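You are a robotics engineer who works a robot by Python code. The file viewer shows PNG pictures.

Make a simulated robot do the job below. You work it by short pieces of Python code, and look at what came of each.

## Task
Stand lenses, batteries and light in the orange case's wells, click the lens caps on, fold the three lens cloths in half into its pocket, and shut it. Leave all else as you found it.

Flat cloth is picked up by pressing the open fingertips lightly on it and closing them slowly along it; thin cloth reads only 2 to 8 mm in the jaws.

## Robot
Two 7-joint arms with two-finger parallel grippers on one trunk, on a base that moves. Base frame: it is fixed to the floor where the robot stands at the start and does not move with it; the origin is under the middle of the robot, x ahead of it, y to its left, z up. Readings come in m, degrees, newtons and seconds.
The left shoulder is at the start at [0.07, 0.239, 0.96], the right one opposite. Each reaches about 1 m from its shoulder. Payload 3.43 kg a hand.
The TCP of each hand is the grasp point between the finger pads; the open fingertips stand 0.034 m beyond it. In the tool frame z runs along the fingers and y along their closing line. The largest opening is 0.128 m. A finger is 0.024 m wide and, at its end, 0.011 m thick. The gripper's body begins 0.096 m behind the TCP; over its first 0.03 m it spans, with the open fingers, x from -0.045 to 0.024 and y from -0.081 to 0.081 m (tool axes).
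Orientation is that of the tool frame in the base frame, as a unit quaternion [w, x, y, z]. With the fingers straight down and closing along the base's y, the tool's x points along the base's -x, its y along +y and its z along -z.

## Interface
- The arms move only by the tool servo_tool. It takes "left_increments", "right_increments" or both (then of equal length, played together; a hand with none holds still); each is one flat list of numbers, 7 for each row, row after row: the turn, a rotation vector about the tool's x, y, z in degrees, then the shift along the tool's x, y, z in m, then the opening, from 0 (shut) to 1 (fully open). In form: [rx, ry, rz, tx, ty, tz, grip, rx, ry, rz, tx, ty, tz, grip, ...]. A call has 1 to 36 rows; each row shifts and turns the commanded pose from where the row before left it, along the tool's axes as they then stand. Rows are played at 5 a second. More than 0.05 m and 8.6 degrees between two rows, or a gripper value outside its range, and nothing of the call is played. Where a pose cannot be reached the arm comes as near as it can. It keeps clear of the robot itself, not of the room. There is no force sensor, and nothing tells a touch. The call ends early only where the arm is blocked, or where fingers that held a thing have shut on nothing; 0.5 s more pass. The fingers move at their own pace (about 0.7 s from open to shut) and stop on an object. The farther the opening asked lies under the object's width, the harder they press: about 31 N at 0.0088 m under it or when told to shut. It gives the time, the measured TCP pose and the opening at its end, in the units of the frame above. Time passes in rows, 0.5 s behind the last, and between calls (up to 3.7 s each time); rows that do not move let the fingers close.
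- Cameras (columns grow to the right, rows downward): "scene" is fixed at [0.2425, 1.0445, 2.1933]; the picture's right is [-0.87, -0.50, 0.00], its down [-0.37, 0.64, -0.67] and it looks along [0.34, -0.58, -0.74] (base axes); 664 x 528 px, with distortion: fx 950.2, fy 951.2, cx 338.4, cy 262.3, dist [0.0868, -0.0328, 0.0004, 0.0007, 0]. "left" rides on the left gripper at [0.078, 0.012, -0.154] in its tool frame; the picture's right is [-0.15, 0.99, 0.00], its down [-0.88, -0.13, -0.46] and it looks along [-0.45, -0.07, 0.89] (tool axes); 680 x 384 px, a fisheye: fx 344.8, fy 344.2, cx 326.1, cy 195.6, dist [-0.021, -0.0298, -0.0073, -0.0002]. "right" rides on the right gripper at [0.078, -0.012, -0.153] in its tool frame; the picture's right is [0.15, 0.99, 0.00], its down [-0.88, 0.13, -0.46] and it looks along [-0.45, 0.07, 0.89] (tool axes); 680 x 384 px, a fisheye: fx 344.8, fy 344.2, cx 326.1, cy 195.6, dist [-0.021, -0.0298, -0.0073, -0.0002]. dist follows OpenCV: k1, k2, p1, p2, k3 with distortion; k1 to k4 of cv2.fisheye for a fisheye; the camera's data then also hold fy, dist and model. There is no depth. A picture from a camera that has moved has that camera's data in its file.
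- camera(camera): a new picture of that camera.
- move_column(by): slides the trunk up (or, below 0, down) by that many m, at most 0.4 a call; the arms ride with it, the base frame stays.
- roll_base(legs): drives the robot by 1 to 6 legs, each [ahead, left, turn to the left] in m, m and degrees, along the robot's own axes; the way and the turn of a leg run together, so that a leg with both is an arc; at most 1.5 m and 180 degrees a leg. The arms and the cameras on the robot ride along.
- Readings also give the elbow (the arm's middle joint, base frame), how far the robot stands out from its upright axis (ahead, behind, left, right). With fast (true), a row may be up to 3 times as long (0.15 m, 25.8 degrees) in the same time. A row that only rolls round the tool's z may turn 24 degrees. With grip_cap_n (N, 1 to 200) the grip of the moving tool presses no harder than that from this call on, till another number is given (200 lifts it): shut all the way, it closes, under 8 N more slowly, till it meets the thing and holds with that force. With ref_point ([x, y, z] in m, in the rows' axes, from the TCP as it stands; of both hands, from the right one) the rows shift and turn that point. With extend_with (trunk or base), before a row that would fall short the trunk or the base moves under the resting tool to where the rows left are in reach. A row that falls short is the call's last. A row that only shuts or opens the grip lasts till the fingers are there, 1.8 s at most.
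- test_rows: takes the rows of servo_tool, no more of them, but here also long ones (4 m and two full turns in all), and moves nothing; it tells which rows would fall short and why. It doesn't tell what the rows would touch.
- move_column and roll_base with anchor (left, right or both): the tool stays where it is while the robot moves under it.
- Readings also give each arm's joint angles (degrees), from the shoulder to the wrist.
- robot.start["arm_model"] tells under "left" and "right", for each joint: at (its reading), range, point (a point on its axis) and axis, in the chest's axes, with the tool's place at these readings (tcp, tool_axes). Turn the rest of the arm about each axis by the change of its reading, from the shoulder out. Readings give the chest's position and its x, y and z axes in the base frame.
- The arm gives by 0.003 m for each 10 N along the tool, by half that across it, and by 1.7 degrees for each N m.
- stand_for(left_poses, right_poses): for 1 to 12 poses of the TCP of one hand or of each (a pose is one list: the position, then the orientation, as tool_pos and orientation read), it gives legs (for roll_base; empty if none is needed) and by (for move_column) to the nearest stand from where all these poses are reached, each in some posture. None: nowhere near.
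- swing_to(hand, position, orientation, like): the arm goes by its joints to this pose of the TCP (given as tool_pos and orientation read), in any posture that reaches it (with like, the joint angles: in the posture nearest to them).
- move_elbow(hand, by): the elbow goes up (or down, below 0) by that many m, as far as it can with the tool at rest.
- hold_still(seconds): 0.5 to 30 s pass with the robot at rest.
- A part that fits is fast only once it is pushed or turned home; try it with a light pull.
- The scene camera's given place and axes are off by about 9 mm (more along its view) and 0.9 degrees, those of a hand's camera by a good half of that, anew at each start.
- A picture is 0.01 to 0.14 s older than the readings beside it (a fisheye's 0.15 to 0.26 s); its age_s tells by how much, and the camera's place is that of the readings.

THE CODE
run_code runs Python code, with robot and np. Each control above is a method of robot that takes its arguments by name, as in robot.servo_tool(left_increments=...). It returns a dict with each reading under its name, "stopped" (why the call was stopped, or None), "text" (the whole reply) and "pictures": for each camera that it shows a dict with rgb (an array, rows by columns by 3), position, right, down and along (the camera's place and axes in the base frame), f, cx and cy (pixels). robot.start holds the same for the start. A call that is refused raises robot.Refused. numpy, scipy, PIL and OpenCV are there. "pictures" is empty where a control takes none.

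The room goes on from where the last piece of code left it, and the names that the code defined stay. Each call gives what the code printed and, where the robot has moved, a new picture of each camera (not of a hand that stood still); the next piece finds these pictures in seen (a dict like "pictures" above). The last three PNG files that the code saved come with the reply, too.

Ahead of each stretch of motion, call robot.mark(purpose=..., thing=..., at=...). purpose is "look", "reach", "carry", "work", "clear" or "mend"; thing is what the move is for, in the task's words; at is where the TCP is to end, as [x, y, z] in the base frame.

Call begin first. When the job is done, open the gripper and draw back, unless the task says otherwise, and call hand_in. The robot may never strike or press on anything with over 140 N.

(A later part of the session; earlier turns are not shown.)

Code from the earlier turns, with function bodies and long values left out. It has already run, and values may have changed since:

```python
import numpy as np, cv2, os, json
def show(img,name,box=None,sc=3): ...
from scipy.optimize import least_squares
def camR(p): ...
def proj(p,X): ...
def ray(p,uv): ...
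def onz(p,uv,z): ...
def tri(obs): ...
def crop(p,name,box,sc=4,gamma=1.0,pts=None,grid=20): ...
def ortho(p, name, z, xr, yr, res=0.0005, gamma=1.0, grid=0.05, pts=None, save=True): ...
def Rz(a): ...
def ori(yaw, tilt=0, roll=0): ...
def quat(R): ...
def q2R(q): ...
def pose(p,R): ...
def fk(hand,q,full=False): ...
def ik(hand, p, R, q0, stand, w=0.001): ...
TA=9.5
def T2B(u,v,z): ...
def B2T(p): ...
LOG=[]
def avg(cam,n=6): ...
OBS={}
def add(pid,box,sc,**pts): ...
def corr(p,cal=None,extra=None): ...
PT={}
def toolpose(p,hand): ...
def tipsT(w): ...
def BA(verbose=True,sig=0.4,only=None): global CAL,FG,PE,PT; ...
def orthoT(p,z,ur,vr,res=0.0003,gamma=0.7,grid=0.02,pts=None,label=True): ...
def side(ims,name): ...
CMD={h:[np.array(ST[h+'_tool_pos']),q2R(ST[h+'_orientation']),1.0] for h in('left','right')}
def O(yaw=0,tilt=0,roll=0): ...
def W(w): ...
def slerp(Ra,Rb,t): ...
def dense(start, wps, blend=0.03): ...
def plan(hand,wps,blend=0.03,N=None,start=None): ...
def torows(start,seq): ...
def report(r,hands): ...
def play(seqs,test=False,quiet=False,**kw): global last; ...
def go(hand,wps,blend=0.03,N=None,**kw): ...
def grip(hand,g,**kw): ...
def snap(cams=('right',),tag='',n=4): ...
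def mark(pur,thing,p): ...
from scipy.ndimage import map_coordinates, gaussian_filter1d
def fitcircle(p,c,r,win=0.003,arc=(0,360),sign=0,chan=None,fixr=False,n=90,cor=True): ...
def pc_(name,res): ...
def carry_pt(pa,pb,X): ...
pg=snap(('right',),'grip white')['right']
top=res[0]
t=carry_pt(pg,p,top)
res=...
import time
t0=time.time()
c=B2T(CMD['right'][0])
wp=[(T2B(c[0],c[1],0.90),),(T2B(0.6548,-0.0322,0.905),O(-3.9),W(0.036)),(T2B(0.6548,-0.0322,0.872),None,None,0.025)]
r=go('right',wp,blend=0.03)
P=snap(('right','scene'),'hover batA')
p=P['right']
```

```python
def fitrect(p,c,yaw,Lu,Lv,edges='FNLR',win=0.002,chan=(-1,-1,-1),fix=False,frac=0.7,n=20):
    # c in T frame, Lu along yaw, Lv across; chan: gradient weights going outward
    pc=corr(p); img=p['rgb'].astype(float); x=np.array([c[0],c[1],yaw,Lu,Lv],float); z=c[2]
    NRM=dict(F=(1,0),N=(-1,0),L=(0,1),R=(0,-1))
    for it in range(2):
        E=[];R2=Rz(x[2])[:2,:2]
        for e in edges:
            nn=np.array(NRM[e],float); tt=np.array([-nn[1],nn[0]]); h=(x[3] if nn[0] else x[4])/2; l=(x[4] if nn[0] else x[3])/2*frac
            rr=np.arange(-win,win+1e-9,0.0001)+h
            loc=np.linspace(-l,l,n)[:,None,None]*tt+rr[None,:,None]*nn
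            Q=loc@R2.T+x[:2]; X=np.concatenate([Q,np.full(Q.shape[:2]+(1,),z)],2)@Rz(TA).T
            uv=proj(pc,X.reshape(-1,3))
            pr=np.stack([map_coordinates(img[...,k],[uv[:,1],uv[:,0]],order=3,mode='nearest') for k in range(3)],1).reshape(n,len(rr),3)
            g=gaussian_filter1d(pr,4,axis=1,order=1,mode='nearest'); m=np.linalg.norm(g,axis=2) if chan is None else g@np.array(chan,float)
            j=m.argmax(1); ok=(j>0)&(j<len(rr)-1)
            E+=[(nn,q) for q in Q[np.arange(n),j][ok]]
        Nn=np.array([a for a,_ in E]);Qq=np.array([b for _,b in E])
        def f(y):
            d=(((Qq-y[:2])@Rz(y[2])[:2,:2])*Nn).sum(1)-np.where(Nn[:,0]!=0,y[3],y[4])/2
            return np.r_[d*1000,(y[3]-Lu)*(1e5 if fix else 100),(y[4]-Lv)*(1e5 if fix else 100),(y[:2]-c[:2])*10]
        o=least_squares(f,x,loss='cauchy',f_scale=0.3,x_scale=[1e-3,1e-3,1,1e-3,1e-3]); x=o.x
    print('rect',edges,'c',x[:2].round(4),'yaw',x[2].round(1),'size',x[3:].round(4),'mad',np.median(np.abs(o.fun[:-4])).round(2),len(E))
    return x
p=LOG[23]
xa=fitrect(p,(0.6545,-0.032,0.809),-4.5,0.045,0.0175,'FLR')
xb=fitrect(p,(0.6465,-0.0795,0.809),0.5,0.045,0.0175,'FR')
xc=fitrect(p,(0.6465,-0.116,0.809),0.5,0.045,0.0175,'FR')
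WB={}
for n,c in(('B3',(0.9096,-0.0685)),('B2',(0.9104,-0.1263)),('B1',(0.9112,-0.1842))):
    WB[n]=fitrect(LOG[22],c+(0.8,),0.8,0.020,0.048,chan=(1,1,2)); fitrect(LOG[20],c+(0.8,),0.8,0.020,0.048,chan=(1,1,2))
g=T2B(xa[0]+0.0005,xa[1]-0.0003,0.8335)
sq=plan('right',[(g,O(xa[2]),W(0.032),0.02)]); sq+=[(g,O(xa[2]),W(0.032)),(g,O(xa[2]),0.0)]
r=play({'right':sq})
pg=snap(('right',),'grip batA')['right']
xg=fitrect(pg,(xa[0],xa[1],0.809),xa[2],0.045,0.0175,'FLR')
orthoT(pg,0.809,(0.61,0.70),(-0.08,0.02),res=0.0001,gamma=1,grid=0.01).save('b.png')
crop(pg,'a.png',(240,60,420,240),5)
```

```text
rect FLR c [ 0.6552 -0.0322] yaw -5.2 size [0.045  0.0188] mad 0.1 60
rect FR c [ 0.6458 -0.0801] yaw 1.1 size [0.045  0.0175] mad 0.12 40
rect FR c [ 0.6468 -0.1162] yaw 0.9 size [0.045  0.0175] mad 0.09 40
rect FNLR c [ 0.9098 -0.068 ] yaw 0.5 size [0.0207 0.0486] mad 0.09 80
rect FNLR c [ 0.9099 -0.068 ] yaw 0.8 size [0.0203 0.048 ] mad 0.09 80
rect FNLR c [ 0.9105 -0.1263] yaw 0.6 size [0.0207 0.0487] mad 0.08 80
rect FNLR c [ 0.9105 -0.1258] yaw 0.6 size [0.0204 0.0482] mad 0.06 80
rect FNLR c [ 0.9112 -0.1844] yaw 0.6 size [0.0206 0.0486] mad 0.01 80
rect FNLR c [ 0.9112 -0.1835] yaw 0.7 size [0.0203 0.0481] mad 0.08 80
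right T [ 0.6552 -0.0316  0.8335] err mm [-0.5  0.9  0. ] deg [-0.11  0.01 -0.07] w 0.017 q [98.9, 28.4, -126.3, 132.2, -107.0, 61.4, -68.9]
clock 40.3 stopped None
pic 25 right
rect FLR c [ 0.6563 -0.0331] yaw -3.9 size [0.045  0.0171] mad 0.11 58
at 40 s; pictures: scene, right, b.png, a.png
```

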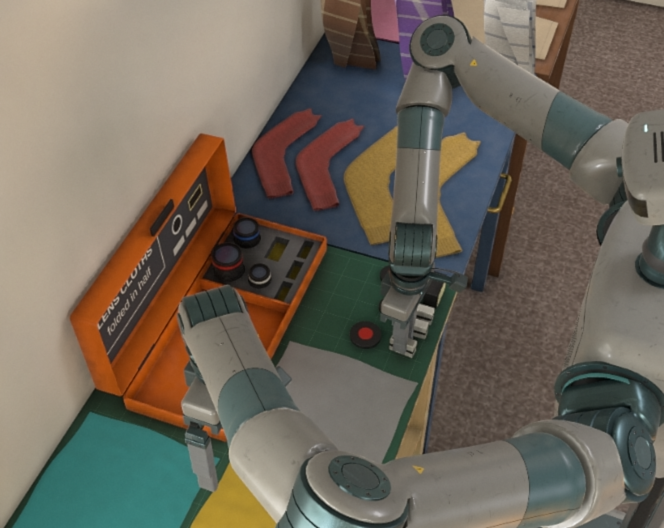

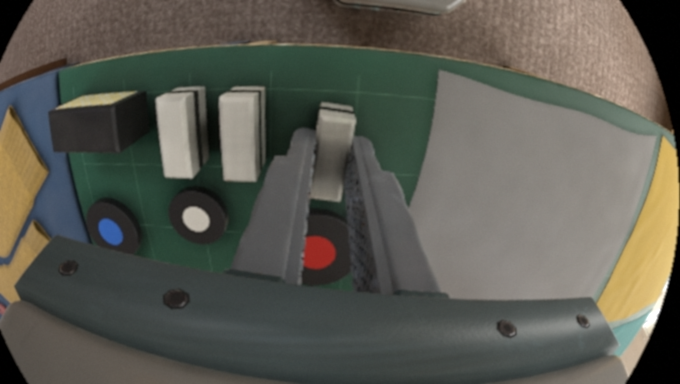

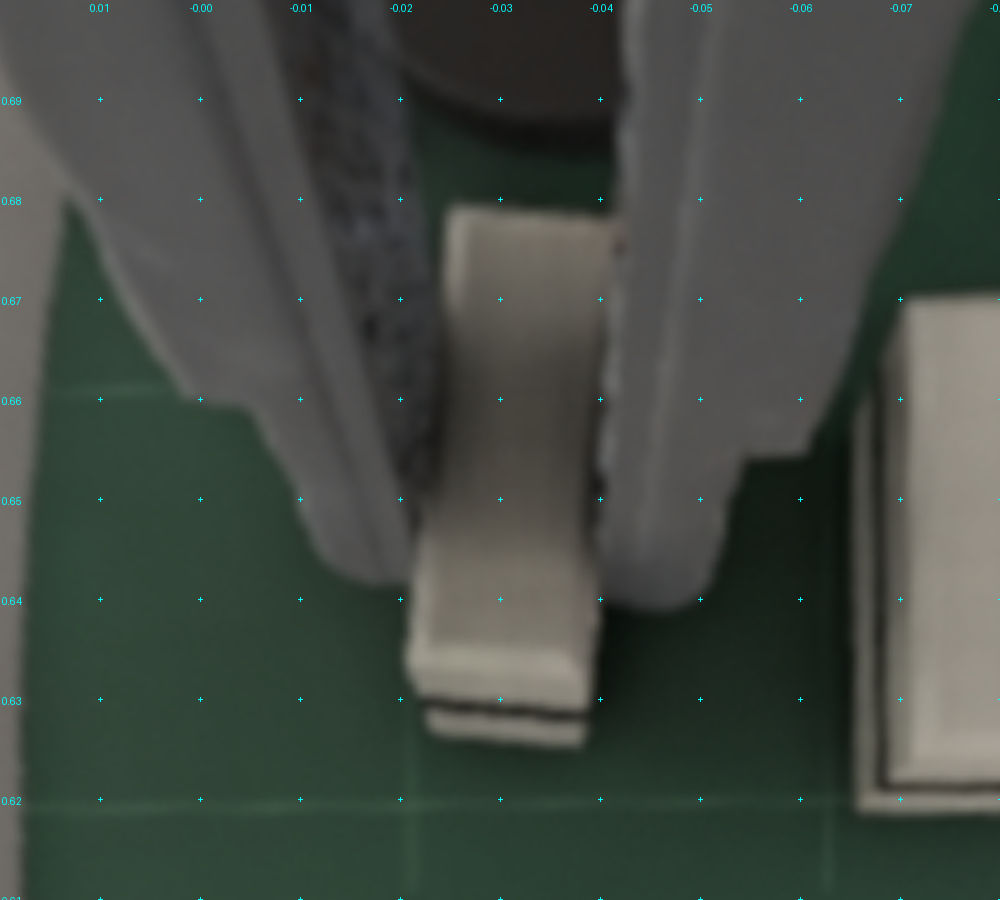

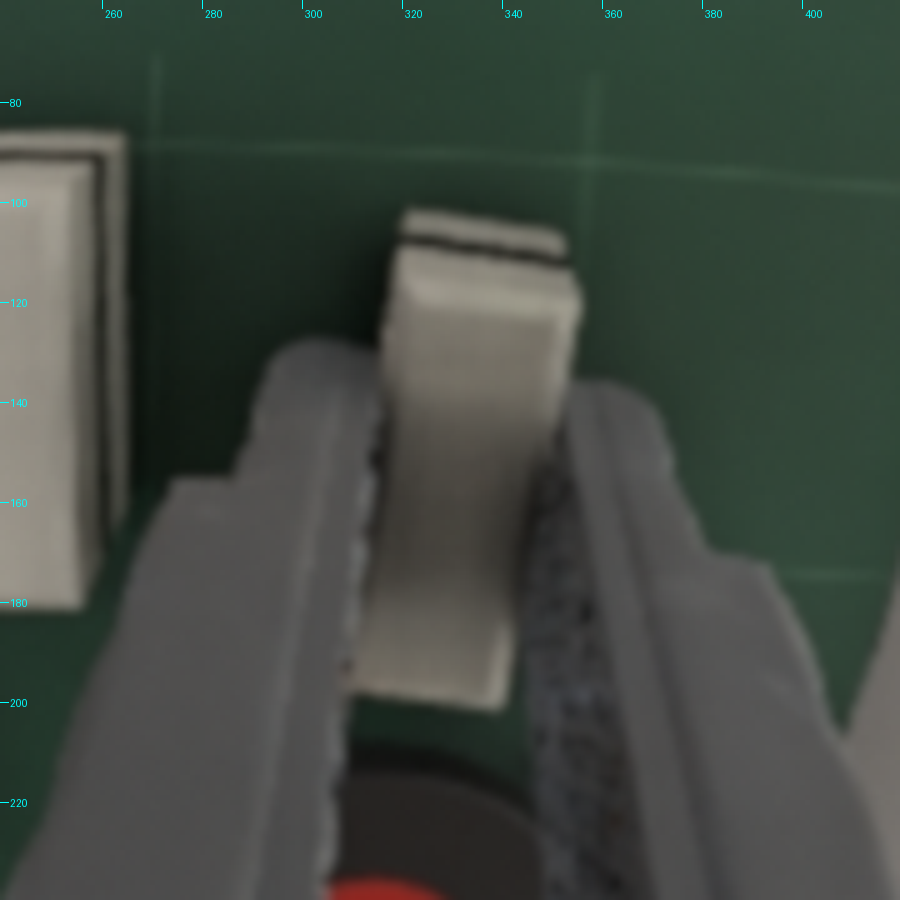

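```python
mark('carry','battery',T2B(0.9098,-0.068,0.838))
c=B2T(CMD['right'][0])
wp=[(T2B(c[0],c[1],0.89),),(T2B(0.9098,-0.068,0.892),O(-89.4)),(T2B(0.9098,-0.068,0.870),None,None,0.02)]
go('right',wp,test=True)
r=go('right',wp,blend=0.03)
P=snap(('right','scene'),'over B3');p=P['right']
top=T2B(0.6555,-0.0318,0.810)
t=carry_pt(pg,p,top); print('top pred',B2T(t).round(4),'bot',B2T(carry_pt(pg,p,top-[0,0,0.032])).round(4))
orthoT(p,0.8,(0.87,0.96),(-0.15,-0.02),res=0.0001,gamma=0.8,grid=0.01).save('b.png')
crop(p,'a.png',(200,40,460,300),4,gamma=0.8,pts=proj(corr(p),[PT[n] for n in PT]))
x=fitrect(p,(0.9105,-0.1263,0.8),0.6,0.0207,0.0486,chan=(1,1,2))
```

```text
every row is in reach
right T [ 0.9093 -0.0676  0.8702] err mm [-0.5  0.4  0.2] deg [ 0.15 -0.17 -0.12] w 0.017 q [99.5, 26.3, -120.9, 87.0, -79.4, 63.8, -34.5]
clock 44.1 stopped None
pic 26 right
pic 27 scene
top pred [ 0.9089 -0.0668  0.8466] bot [ 0.9091 -0.0667  0.8146]
rect FNLR c [ 0.9108 -0.1267] yaw 2.9 size [0.0167 0.0468] mad 0.17 61
at 44 s; pictures: scene, right, b.png, a.png
```

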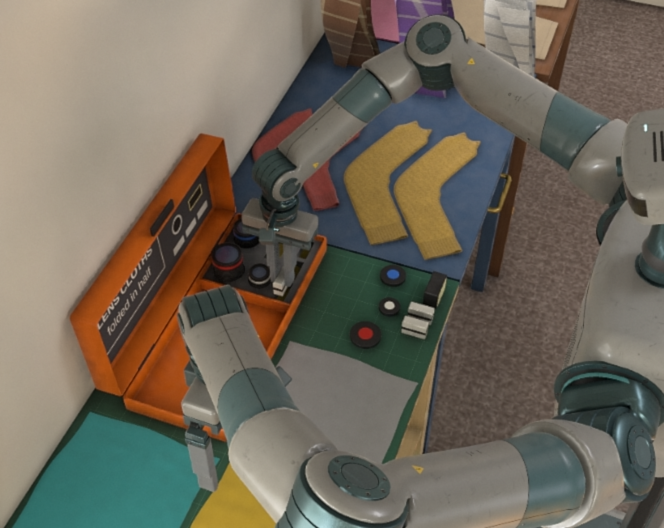

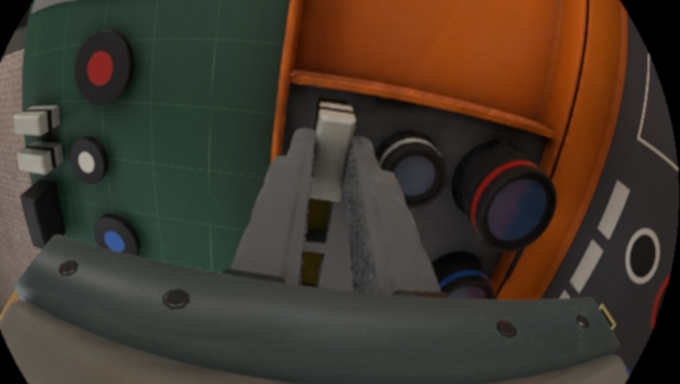

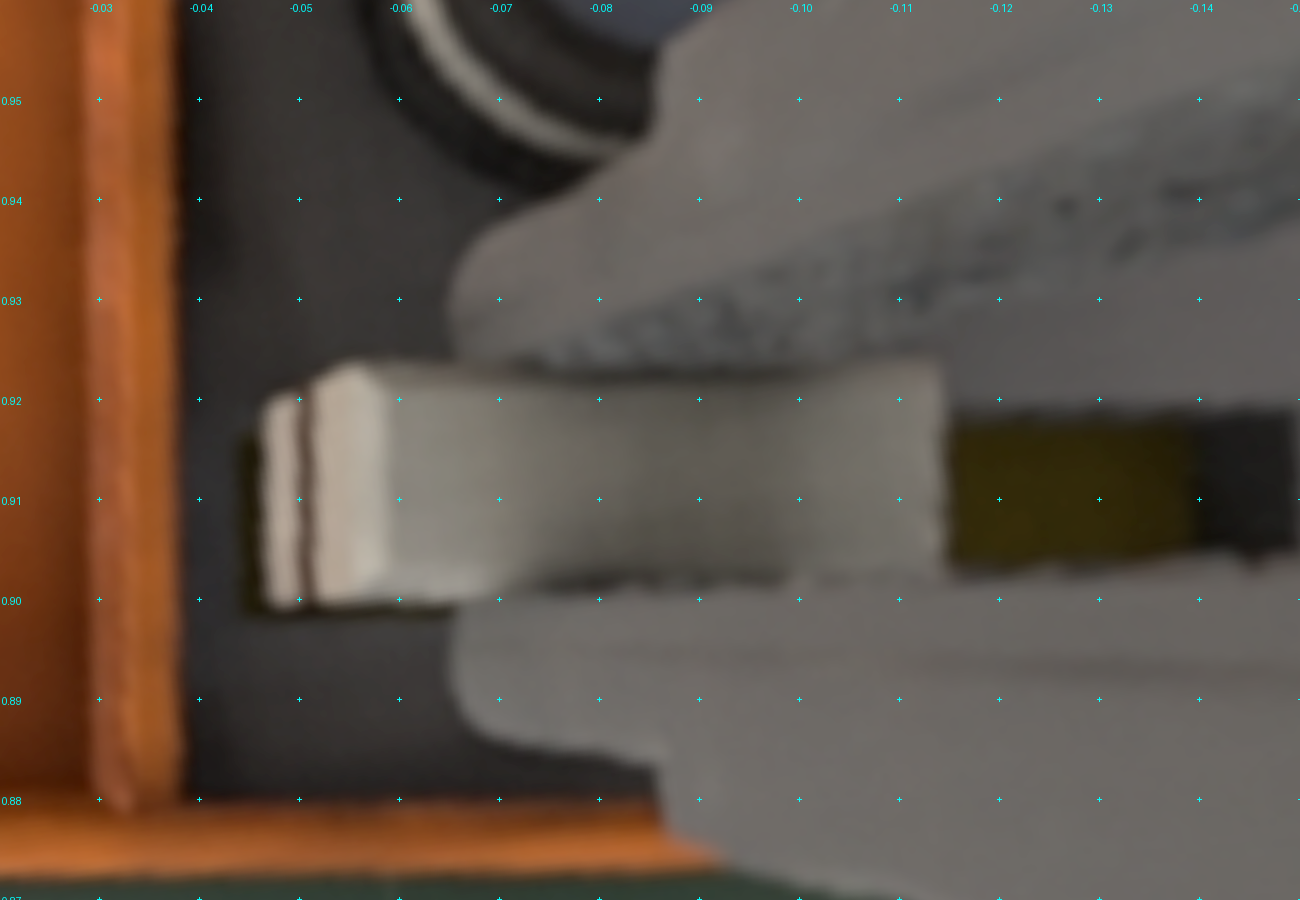

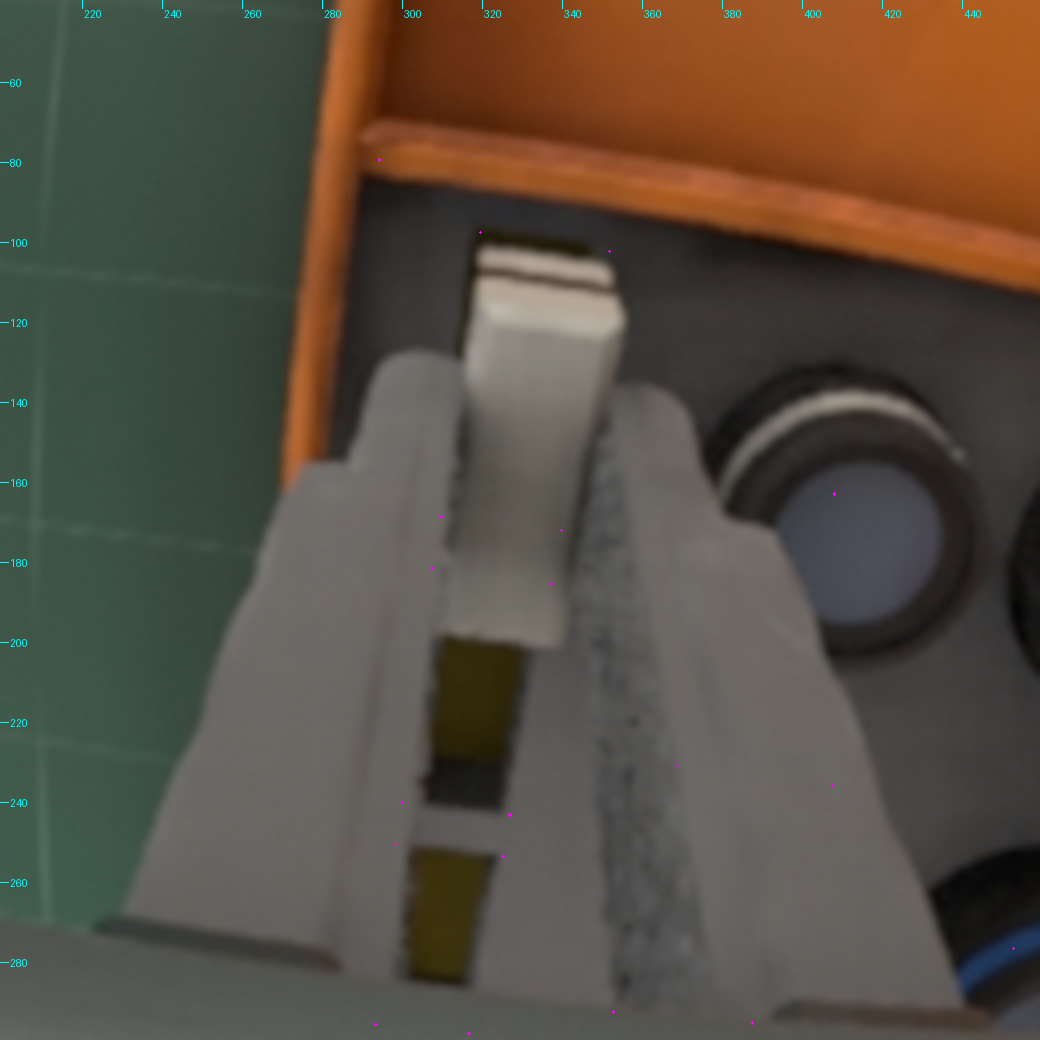

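```python
def reproj(p,u,v,z0,z1):
    c=B2T(corr(p)['position']); q=np.array([u,v,z0]); return (c+(q-c)*(z1-c[2])/(z0-c[2])).round(4)
print(B2T(corr(LOG[26])['position']),B2T(corr(LOG[25])['position']),B2T(corr(LOG[23])['position']))
print('bottom end',reproj(LOG[26],0.9099,-0.0463,0.8,0.8146),'stripe',reproj(LOG[26],0.9105,-0.0505,0.8,0.8306),'top near',reproj(LOG[26],0.911,-0.0555,0.8,0.8455),'top far',reproj(LOG[26],0.913,-0.1146,0.8,0.8466))
print('25: bottom',reproj(LOG[25],0.6262,-0.0305,0.809,0.778),'stripe',reproj(LOG[25],0.629,-0.0305,0.809,0.794),'far',reproj(LOG[25],0.6788,-0.033,0.809,0.810))
print('23: bottom',reproj(LOG[23],0.6258,-0.031,0.809,0.778),'far',reproj(LOG[23],0.6775,-0.034,0.809,0.810))
```

```text
[ 0.89707153 -0.00366869  1.00958266] [ 0.59105379 -0.03611573  0.97282974] [ 0.58957724 -0.03811259  1.01123821]
bottom end [ 0.909  -0.0433  0.8146] stripe [ 0.9085 -0.0437  0.8306] top near [ 0.908  -0.0442  0.8455] top far [ 0.9095 -0.0899  0.8466]
25: bottom [ 0.6329 -0.0294  0.778 ] stripe [ 0.6325 -0.03    0.794 ] far [ 0.6783 -0.033   0.81  ]
23: bottom [ 0.6314 -0.0299  0.778 ] far [ 0.6771 -0.034   0.81  ]
at 44 s; pictures: none, as the robot has not moved
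```

```python
c=B2T(CMD['right'][0])+[-0.0006,-0.0014,0]
r=go('right',[(T2B(c[0],c[1],0.863),None,None,0.007),(T2B(c[0],c[1],0.8382),None,None,0.007)],blend=0.002)
p=snap(('right',),'batA in')['right']
crop(p,'a.png',(240,60,420,240),5,gamma=0.8)
```

```text
right T [ 0.9088 -0.0687  0.8386] err mm [-0.4  0.7  0.4] deg [ 0.15 -0.17 -0.12] w 0.017 q [97.1, 25.6, -122.3, 85.7, -80.6, 61.2, -34.4]
clock 45.8 stopped None
pic 28 right
at 46 s; pictures: scene, right, a.png
```

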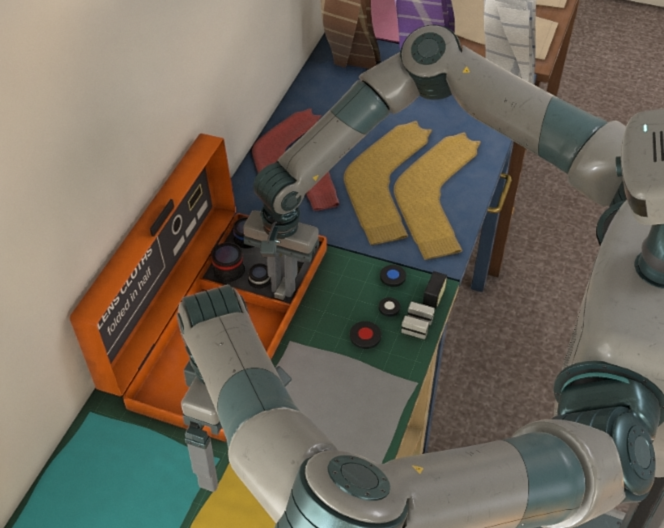

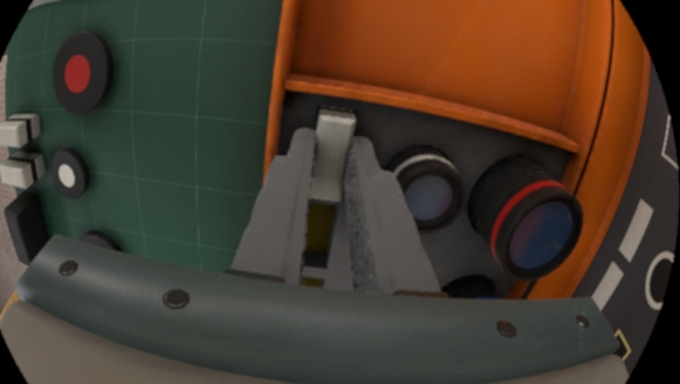

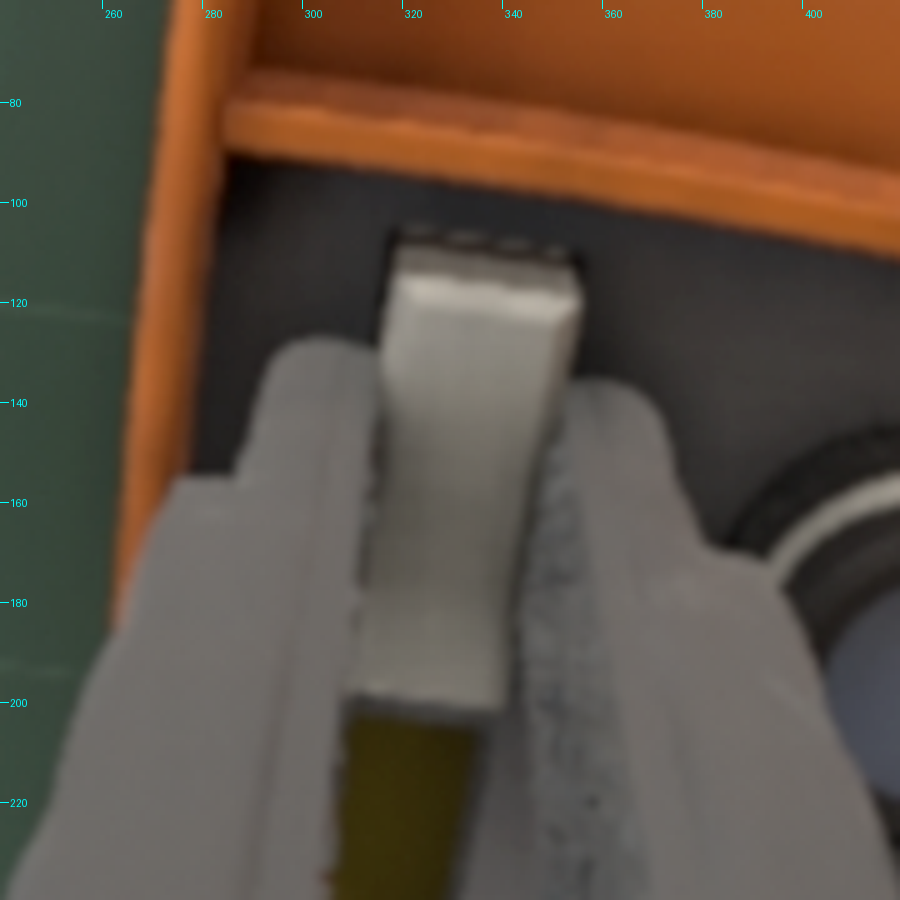

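```python
c=B2T(CMD['right'][0])
mark('clear','battery',T2B(c[0],c[1],0.885))
grip('right',W(0.026))
mark('reach','battery',T2B(0.6465,-0.0798,0.8335))
r=go('right',[(T2B(c[0],c[1],0.888),),(T2B(0.647,-0.0802,0.888),O(0.9),W(0.0265)),(T2B(0.647,-0.0802,0.862),None,None,0.02)],blend=0.025)
P=snap(('right','scene'),'hover batB');p=P['right']
xb=fitrect(p,(0.6465,-0.0798,0.810),0.9,0.0455,0.0185,'FLR')
xc=fitrect(p,(0.6465,-0.116,0.810),0.9,0.0455,0.0185,'FR')
orthoT(p,0.810,(0.60,0.70),(-0.16,-0.04),res=0.0001,gamma=1,grid=0.01).save('b.png')
crop(P['scene'],'a.png',(190,190,400,340),6,gamma=0.7)
```

```text
right T [ 0.9089 -0.0685  0.8387] err mm [-0.3  0.9  0.5] deg [ 0.07 -0.09 -0.12] w 0.026 q [97.1, 25.5, -122.3, 85.6, -80.5, 61.3, -34.5]
clock 46.3 stopped None
right T [ 0.6463 -0.08    0.8627] err mm [-0.7  0.2  0.7] deg [ 0.01  0.11 -0.07] w 0.026 q [101.3, 38.1, -124.7, 137.1, -104.9, 64.8, -81.0]
clock 50.2 stopped None
pic 29 right
pic 30 scene
rect FLR c [ 0.6457 -0.0798] yaw 0.6 size [0.0455 0.0186] mad 0.09 60
rect FR c [ 0.6447 -0.1155] yaw 0.7 size [0.0455 0.0185] mad 0.16 40
at 50 s; pictures: scene, right, b.png, a.png
```

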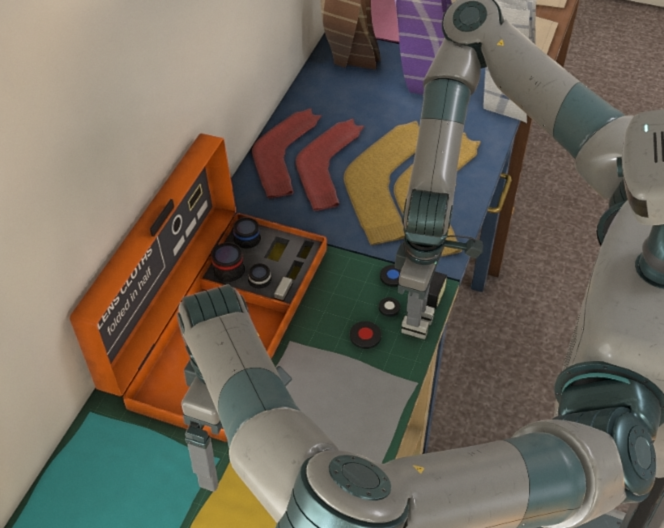

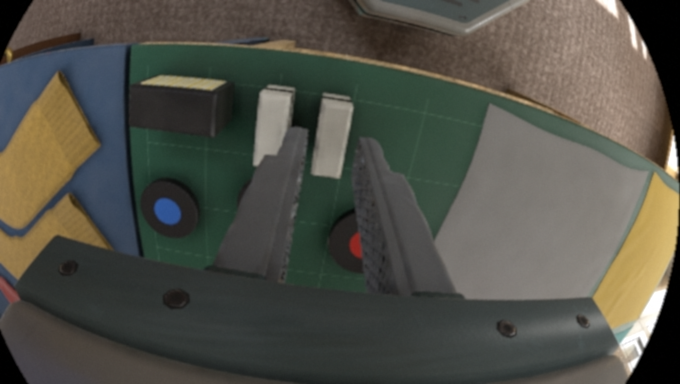

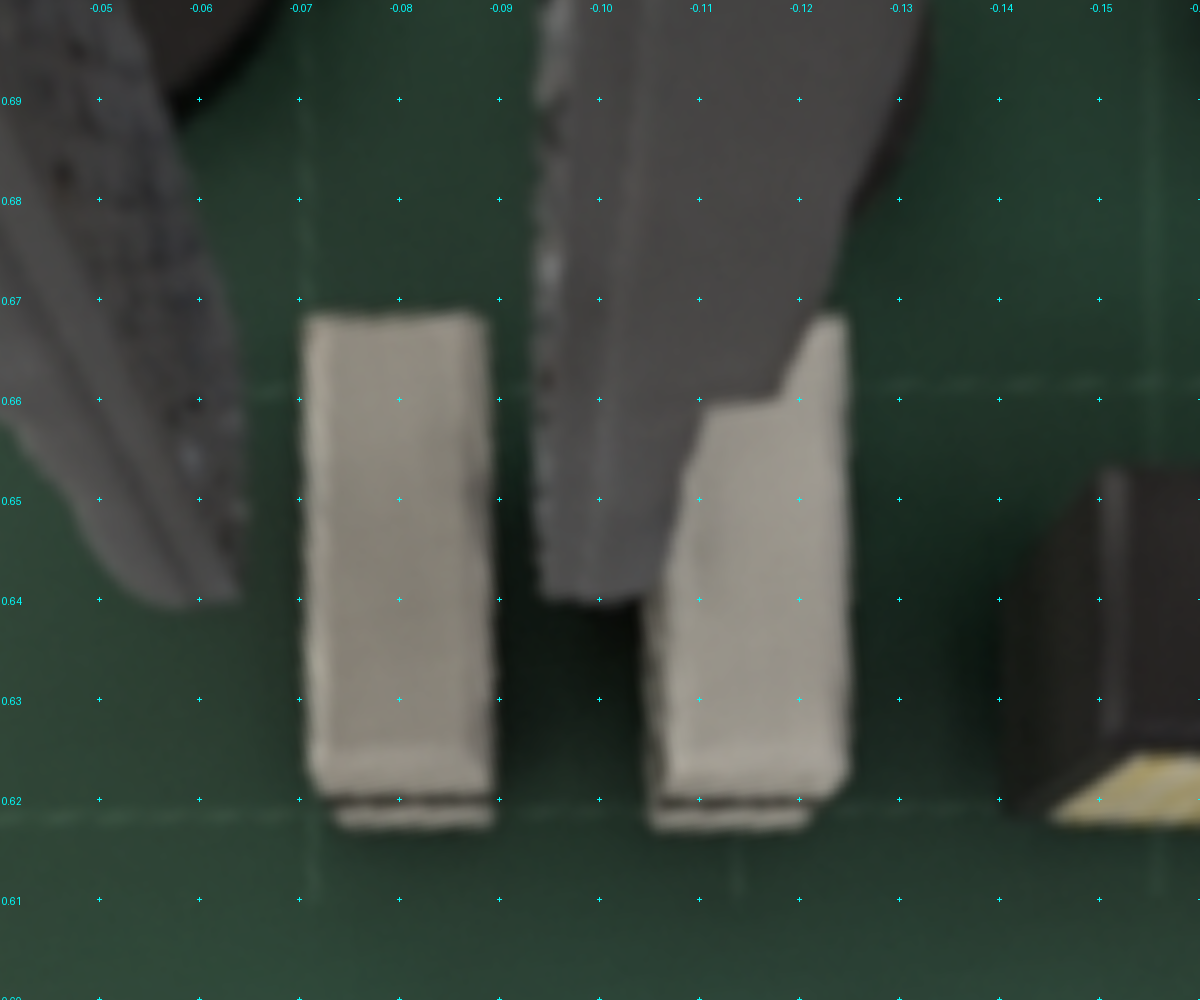

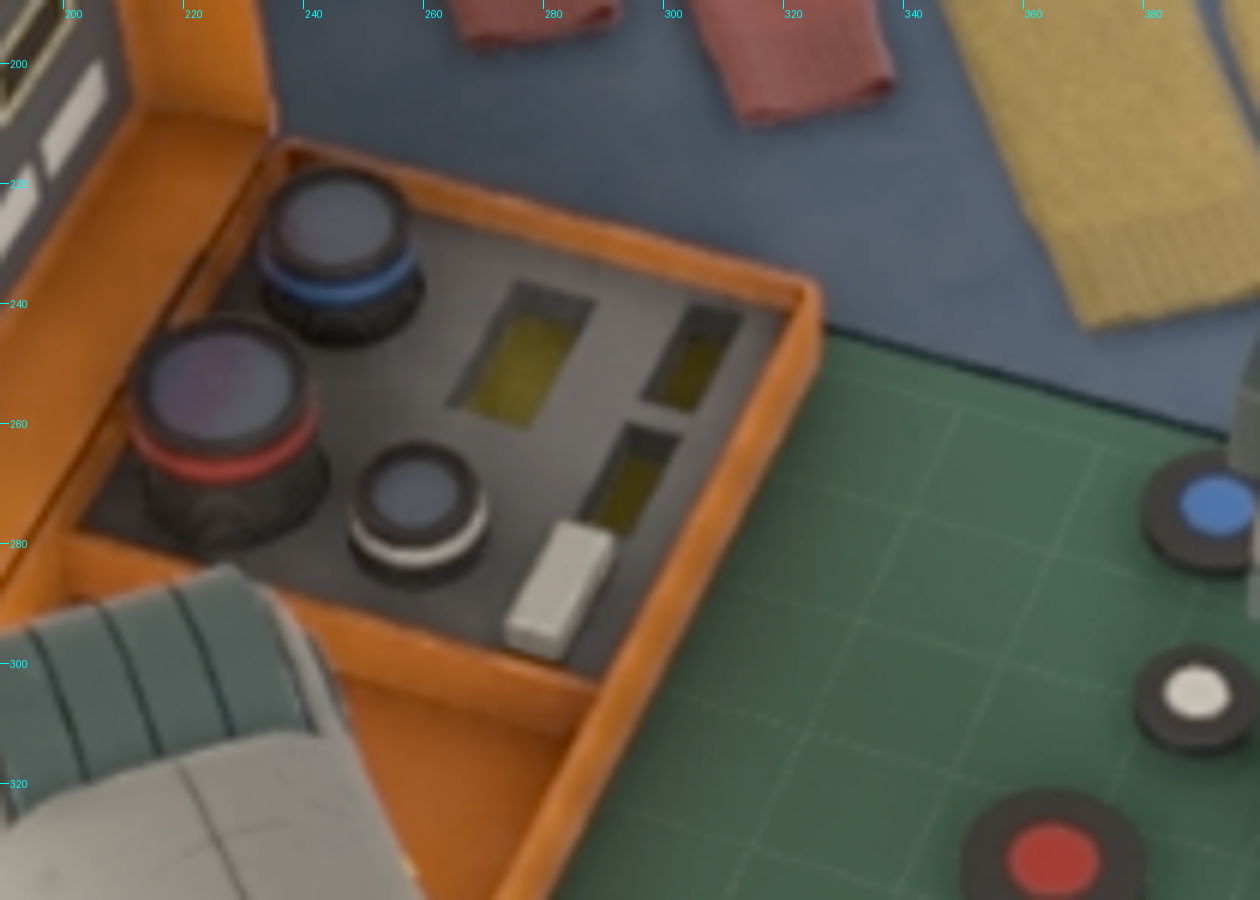

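```python
def bat_pick_carry(u,v,yaw,wu,wv,tag):
    g=T2B(u,v,0.8335)
    sq=plan('right',[(g,O(yaw),W(0.0265),0.015)]); sq+=[(g,O(yaw),W(0.0265)),(g,O(yaw),0.0)]
    r=play({'right':sq})
    pg=snap(('right',),'grip '+tag)['right']
    assert 0.015<r['right_width']<0.02 and r['right_tool_pos'][2]<0.836
    mark('carry','battery',T2B(wu,wv,0.838))
    r=go('right',[(T2B(u,v,0.89),),(T2B(wu,wv,0.892),O(-89.4)),(T2B(wu,wv,0.870),None,None,0.02)],blend=0.03)
    p=snap(('right',),'over '+tag)['right']
    orthoT(p,0.8,(0.88,0.94),(wv-0.09,wv+0.04),res=0.0001,gamma=0.7,grid=0.01).save('b.png')
    print('cam',B2T(corr(p)['position']))
    return pg,p
pg,p=bat_pick_carry(0.6465,-0.0798,0.6,0.9098,-0.127,'batB')
```

```text
right T [ 0.6458 -0.0795  0.8338] err mm [-0.7  0.3  0.3] deg [ 0.11 -0.01 -0.12] w 0.017 q [97.3, 37.6, -125.7, 135.6, -109.5, 64.3, -79.7]
clock 52.4 stopped None
pic 31 right
right T [ 0.9092 -0.1273  0.8705] err mm [-0.6 -0.3  0.5] deg [ 0.16 -0.01 -0.12] w 0.017 q [99.1, 32.8, -119.9, 87.8, -80.8, 65.4, -39.4]
clock 56.1 stopped None
pic 32 right
cam [ 0.89740569 -0.06316663  1.00980001]
at 56 s; pictures: scene, right, b.png
```

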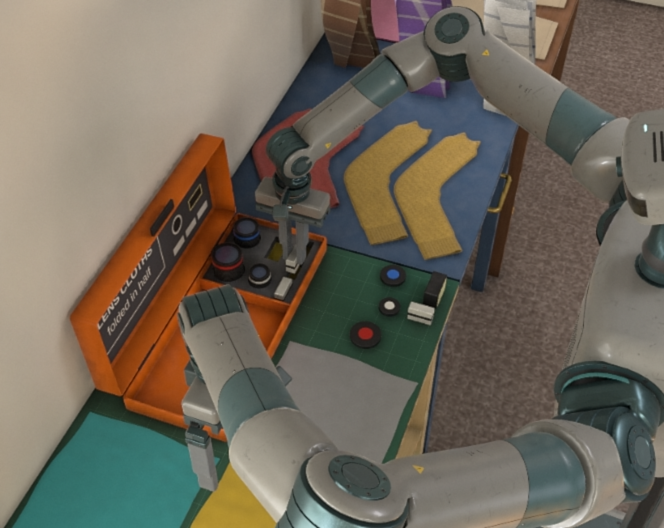

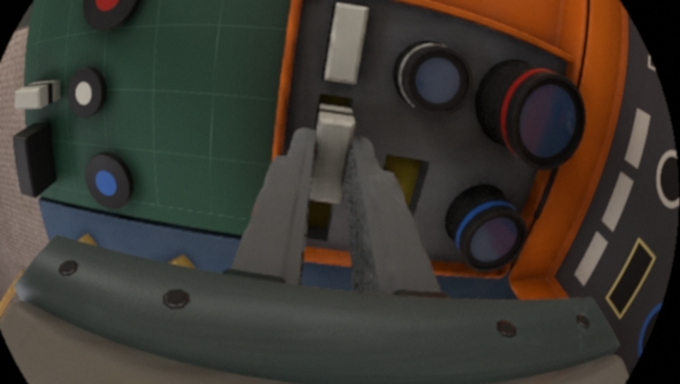

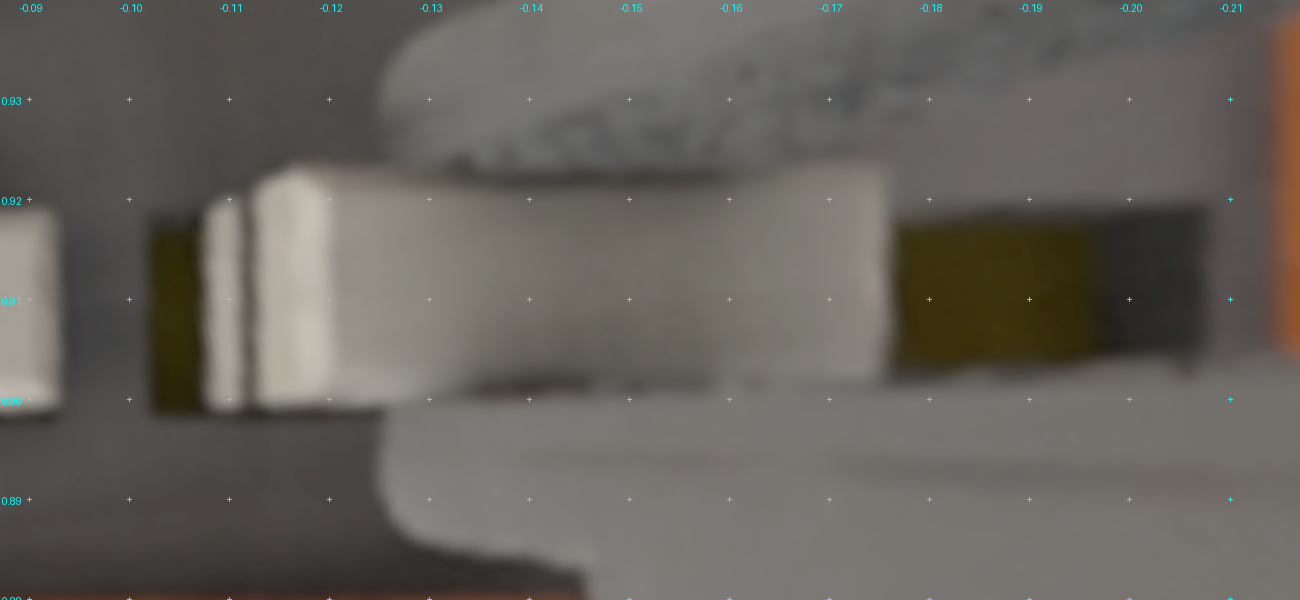

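```python
def lower(du,dv,z,tag,ztol=0.003):
    c=B2T(CMD['right'][0])+[du,dv,0]
    r=go('right',[(T2B(c[0],c[1],c[2]-0.007),None,None,0.007),(T2B(c[0],c[1],z),None,None,0.007)],blend=0.002)
    p=snap(('right',),tag)['right']
    assert r['right_tool_pos'][2]<z+ztol
    return c,p
c,p=lower(-0.0002,0.0016,0.8382,'batB in')
d=np.abs(p['rgb'][125:205,318:345].astype(float).mean(2)); 
# check that the battery has not slipped in the jaws
e0=LOG[32]['rgb'][185:215,318:335].astype(float).mean((1,2)); e1=p['rgb'][185:215,318:335].astype(float).mean((1,2))
print(np.argmin(np.diff(e0)),np.argmin(np.diff(e1))); assert abs(np.argmin(np.diff(e0))-np.argmin(np.diff(e1)))<=2
mark('clear','battery',T2B(c[0],c[1],0.885))
grip('right',W(0.026))
mark('reach','battery',T2B(0.6455,-0.1157,0.8335))
r=go('right',[(T2B(c[0],c[1],0.888),),(T2B(0.6462,-0.1157,0.888),O(0.7),W(0.0265)),(T2B(0.6462,-0.1157,0.862),None,None,0.02)],blend=0.025)
P=snap(('right','scene'),'hover batC');p=P['right']
xc=fitrect(p,(0.6455,-0.116,0.810),0.7,0.0455,0.0185,'FLR')
orthoT(p,0.817,(0.60,0.70),(-0.22,-0.09),res=0.0001,gamma=0.8,grid=0.01).save('b.png')
crop(P['scene'],'a.png',(190,190,400,340),6,gamma=0.7)
```

```text
right T [ 0.9092 -0.1257  0.8394] err mm [-0.4 -0.3  1.2] deg [ 0.16 -0.01 -0.12] w 0.017 q [96.1, 32.1, -120.2, 86.5, -82.6, 63.3, -39.2]
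clock 57.9 stopped None
pic 33 right
16 17
right T [ 0.909  -0.1247  0.8394] err mm [-0.6  0.7  1.2] deg [ 0.16 -0.01 -0.12] w 0.026 q [96.1, 32.0, -120.2, 86.4, -82.5, 63.4, -39.1]
clock 58.4 stopped None
right T [ 0.6457 -0.1154  0.8629] err mm [-0.5  0.3  0.9] deg [ 0.1  -0.24  0.01] w 0.026 q [101.0, 44.8, -124.8, 138.2, -105.9, 66.3, -86.2]
clock 62.1 stopped None
pic 34 right
pic 35 scene
rect FLR c [ 0.6466 -0.1162] yaw 0.6 size [0.0455 0.0183] mad 0.03 60
at 62 s; pictures: scene, right, b.png, a.png
```

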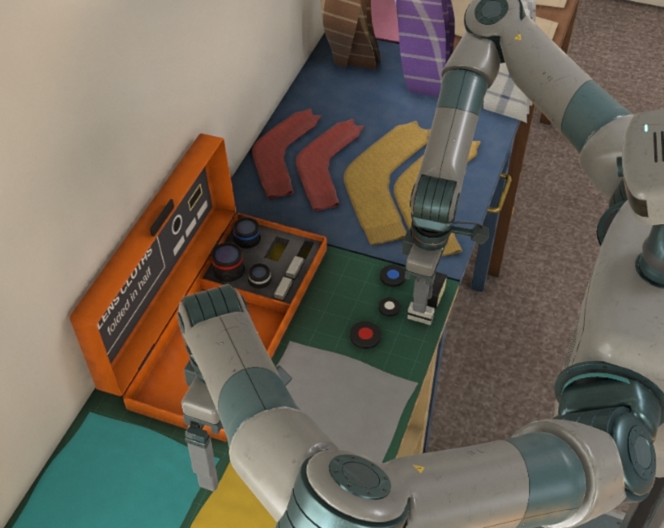

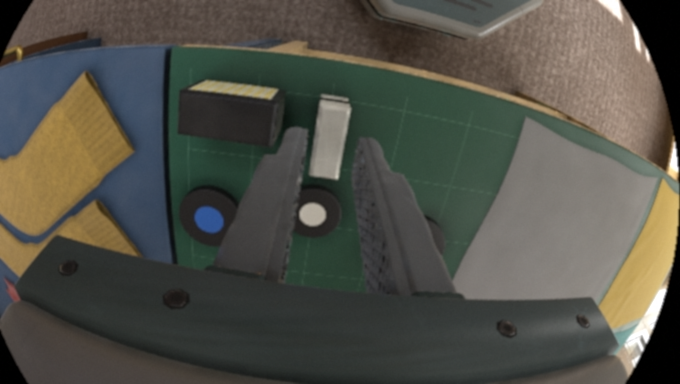

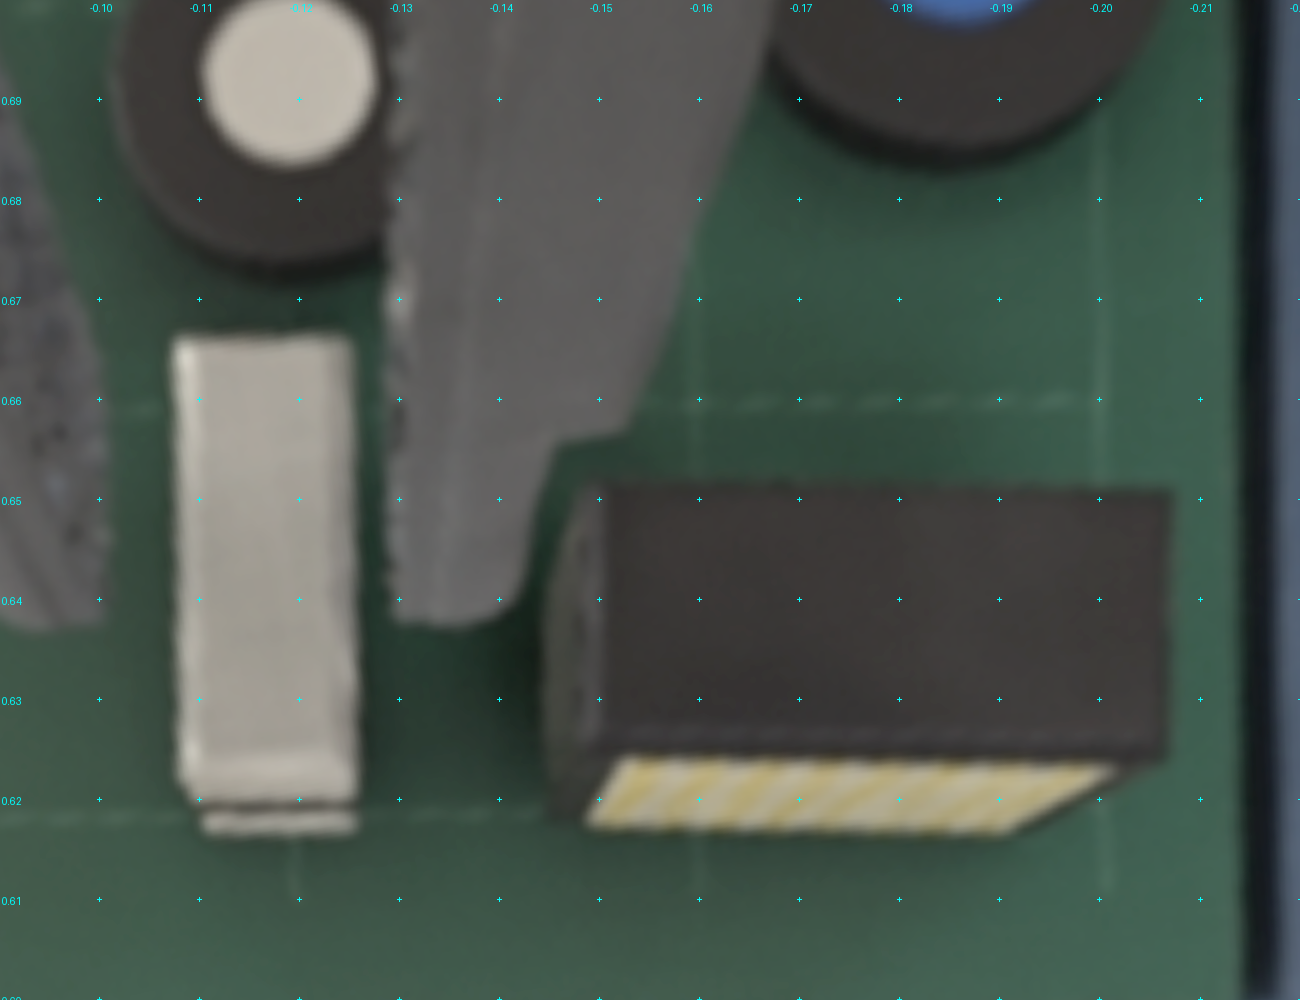

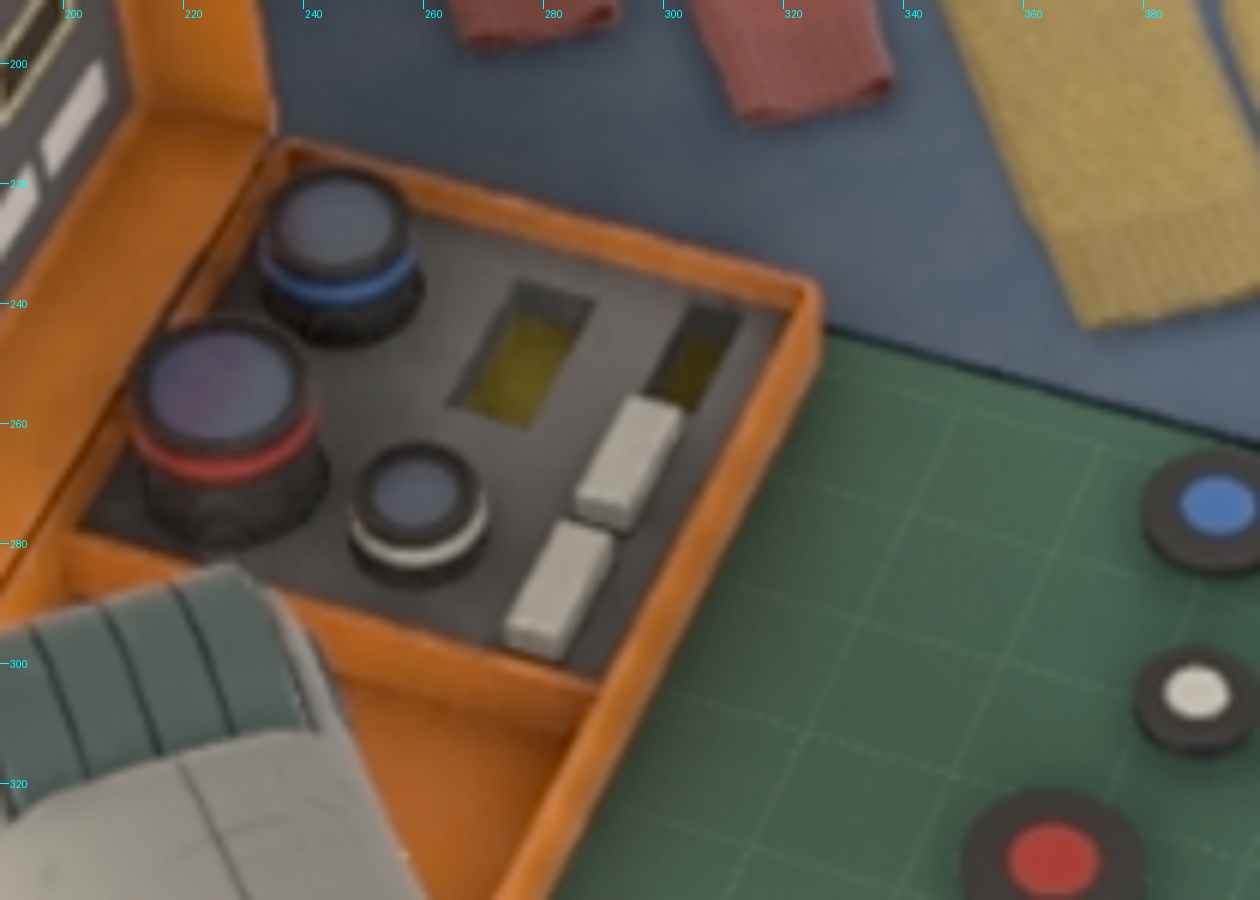

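```python
pg,p=bat_pick_carry(0.6472,-0.1164,0.6,0.9102,-0.1835,'batC')
```

```text
right T [ 0.6468 -0.1166  0.8342] err mm [-0.4 -0.2  0.7] deg [-0.01 -0.11  0.11] w 0.017 q [97.2, 44.4, -125.7, 136.3, -110.0, 65.4, -85.9]
clock 63.7 stopped None
pic 36 right
right T [ 0.9097 -0.1835  0.8711] err mm [-0.5  0.   1.1] deg [ 0.22 -0.26 -0.12] w 0.017 q [98.8, 38.6, -119.2, 87.6, -81.7, 66.3, -44.8]
clock 67.4 stopped None
pic 37 right
cam [ 0.8972606  -0.11956291  1.01035928]
at 67 s; pictures: scene, right, b.png
```

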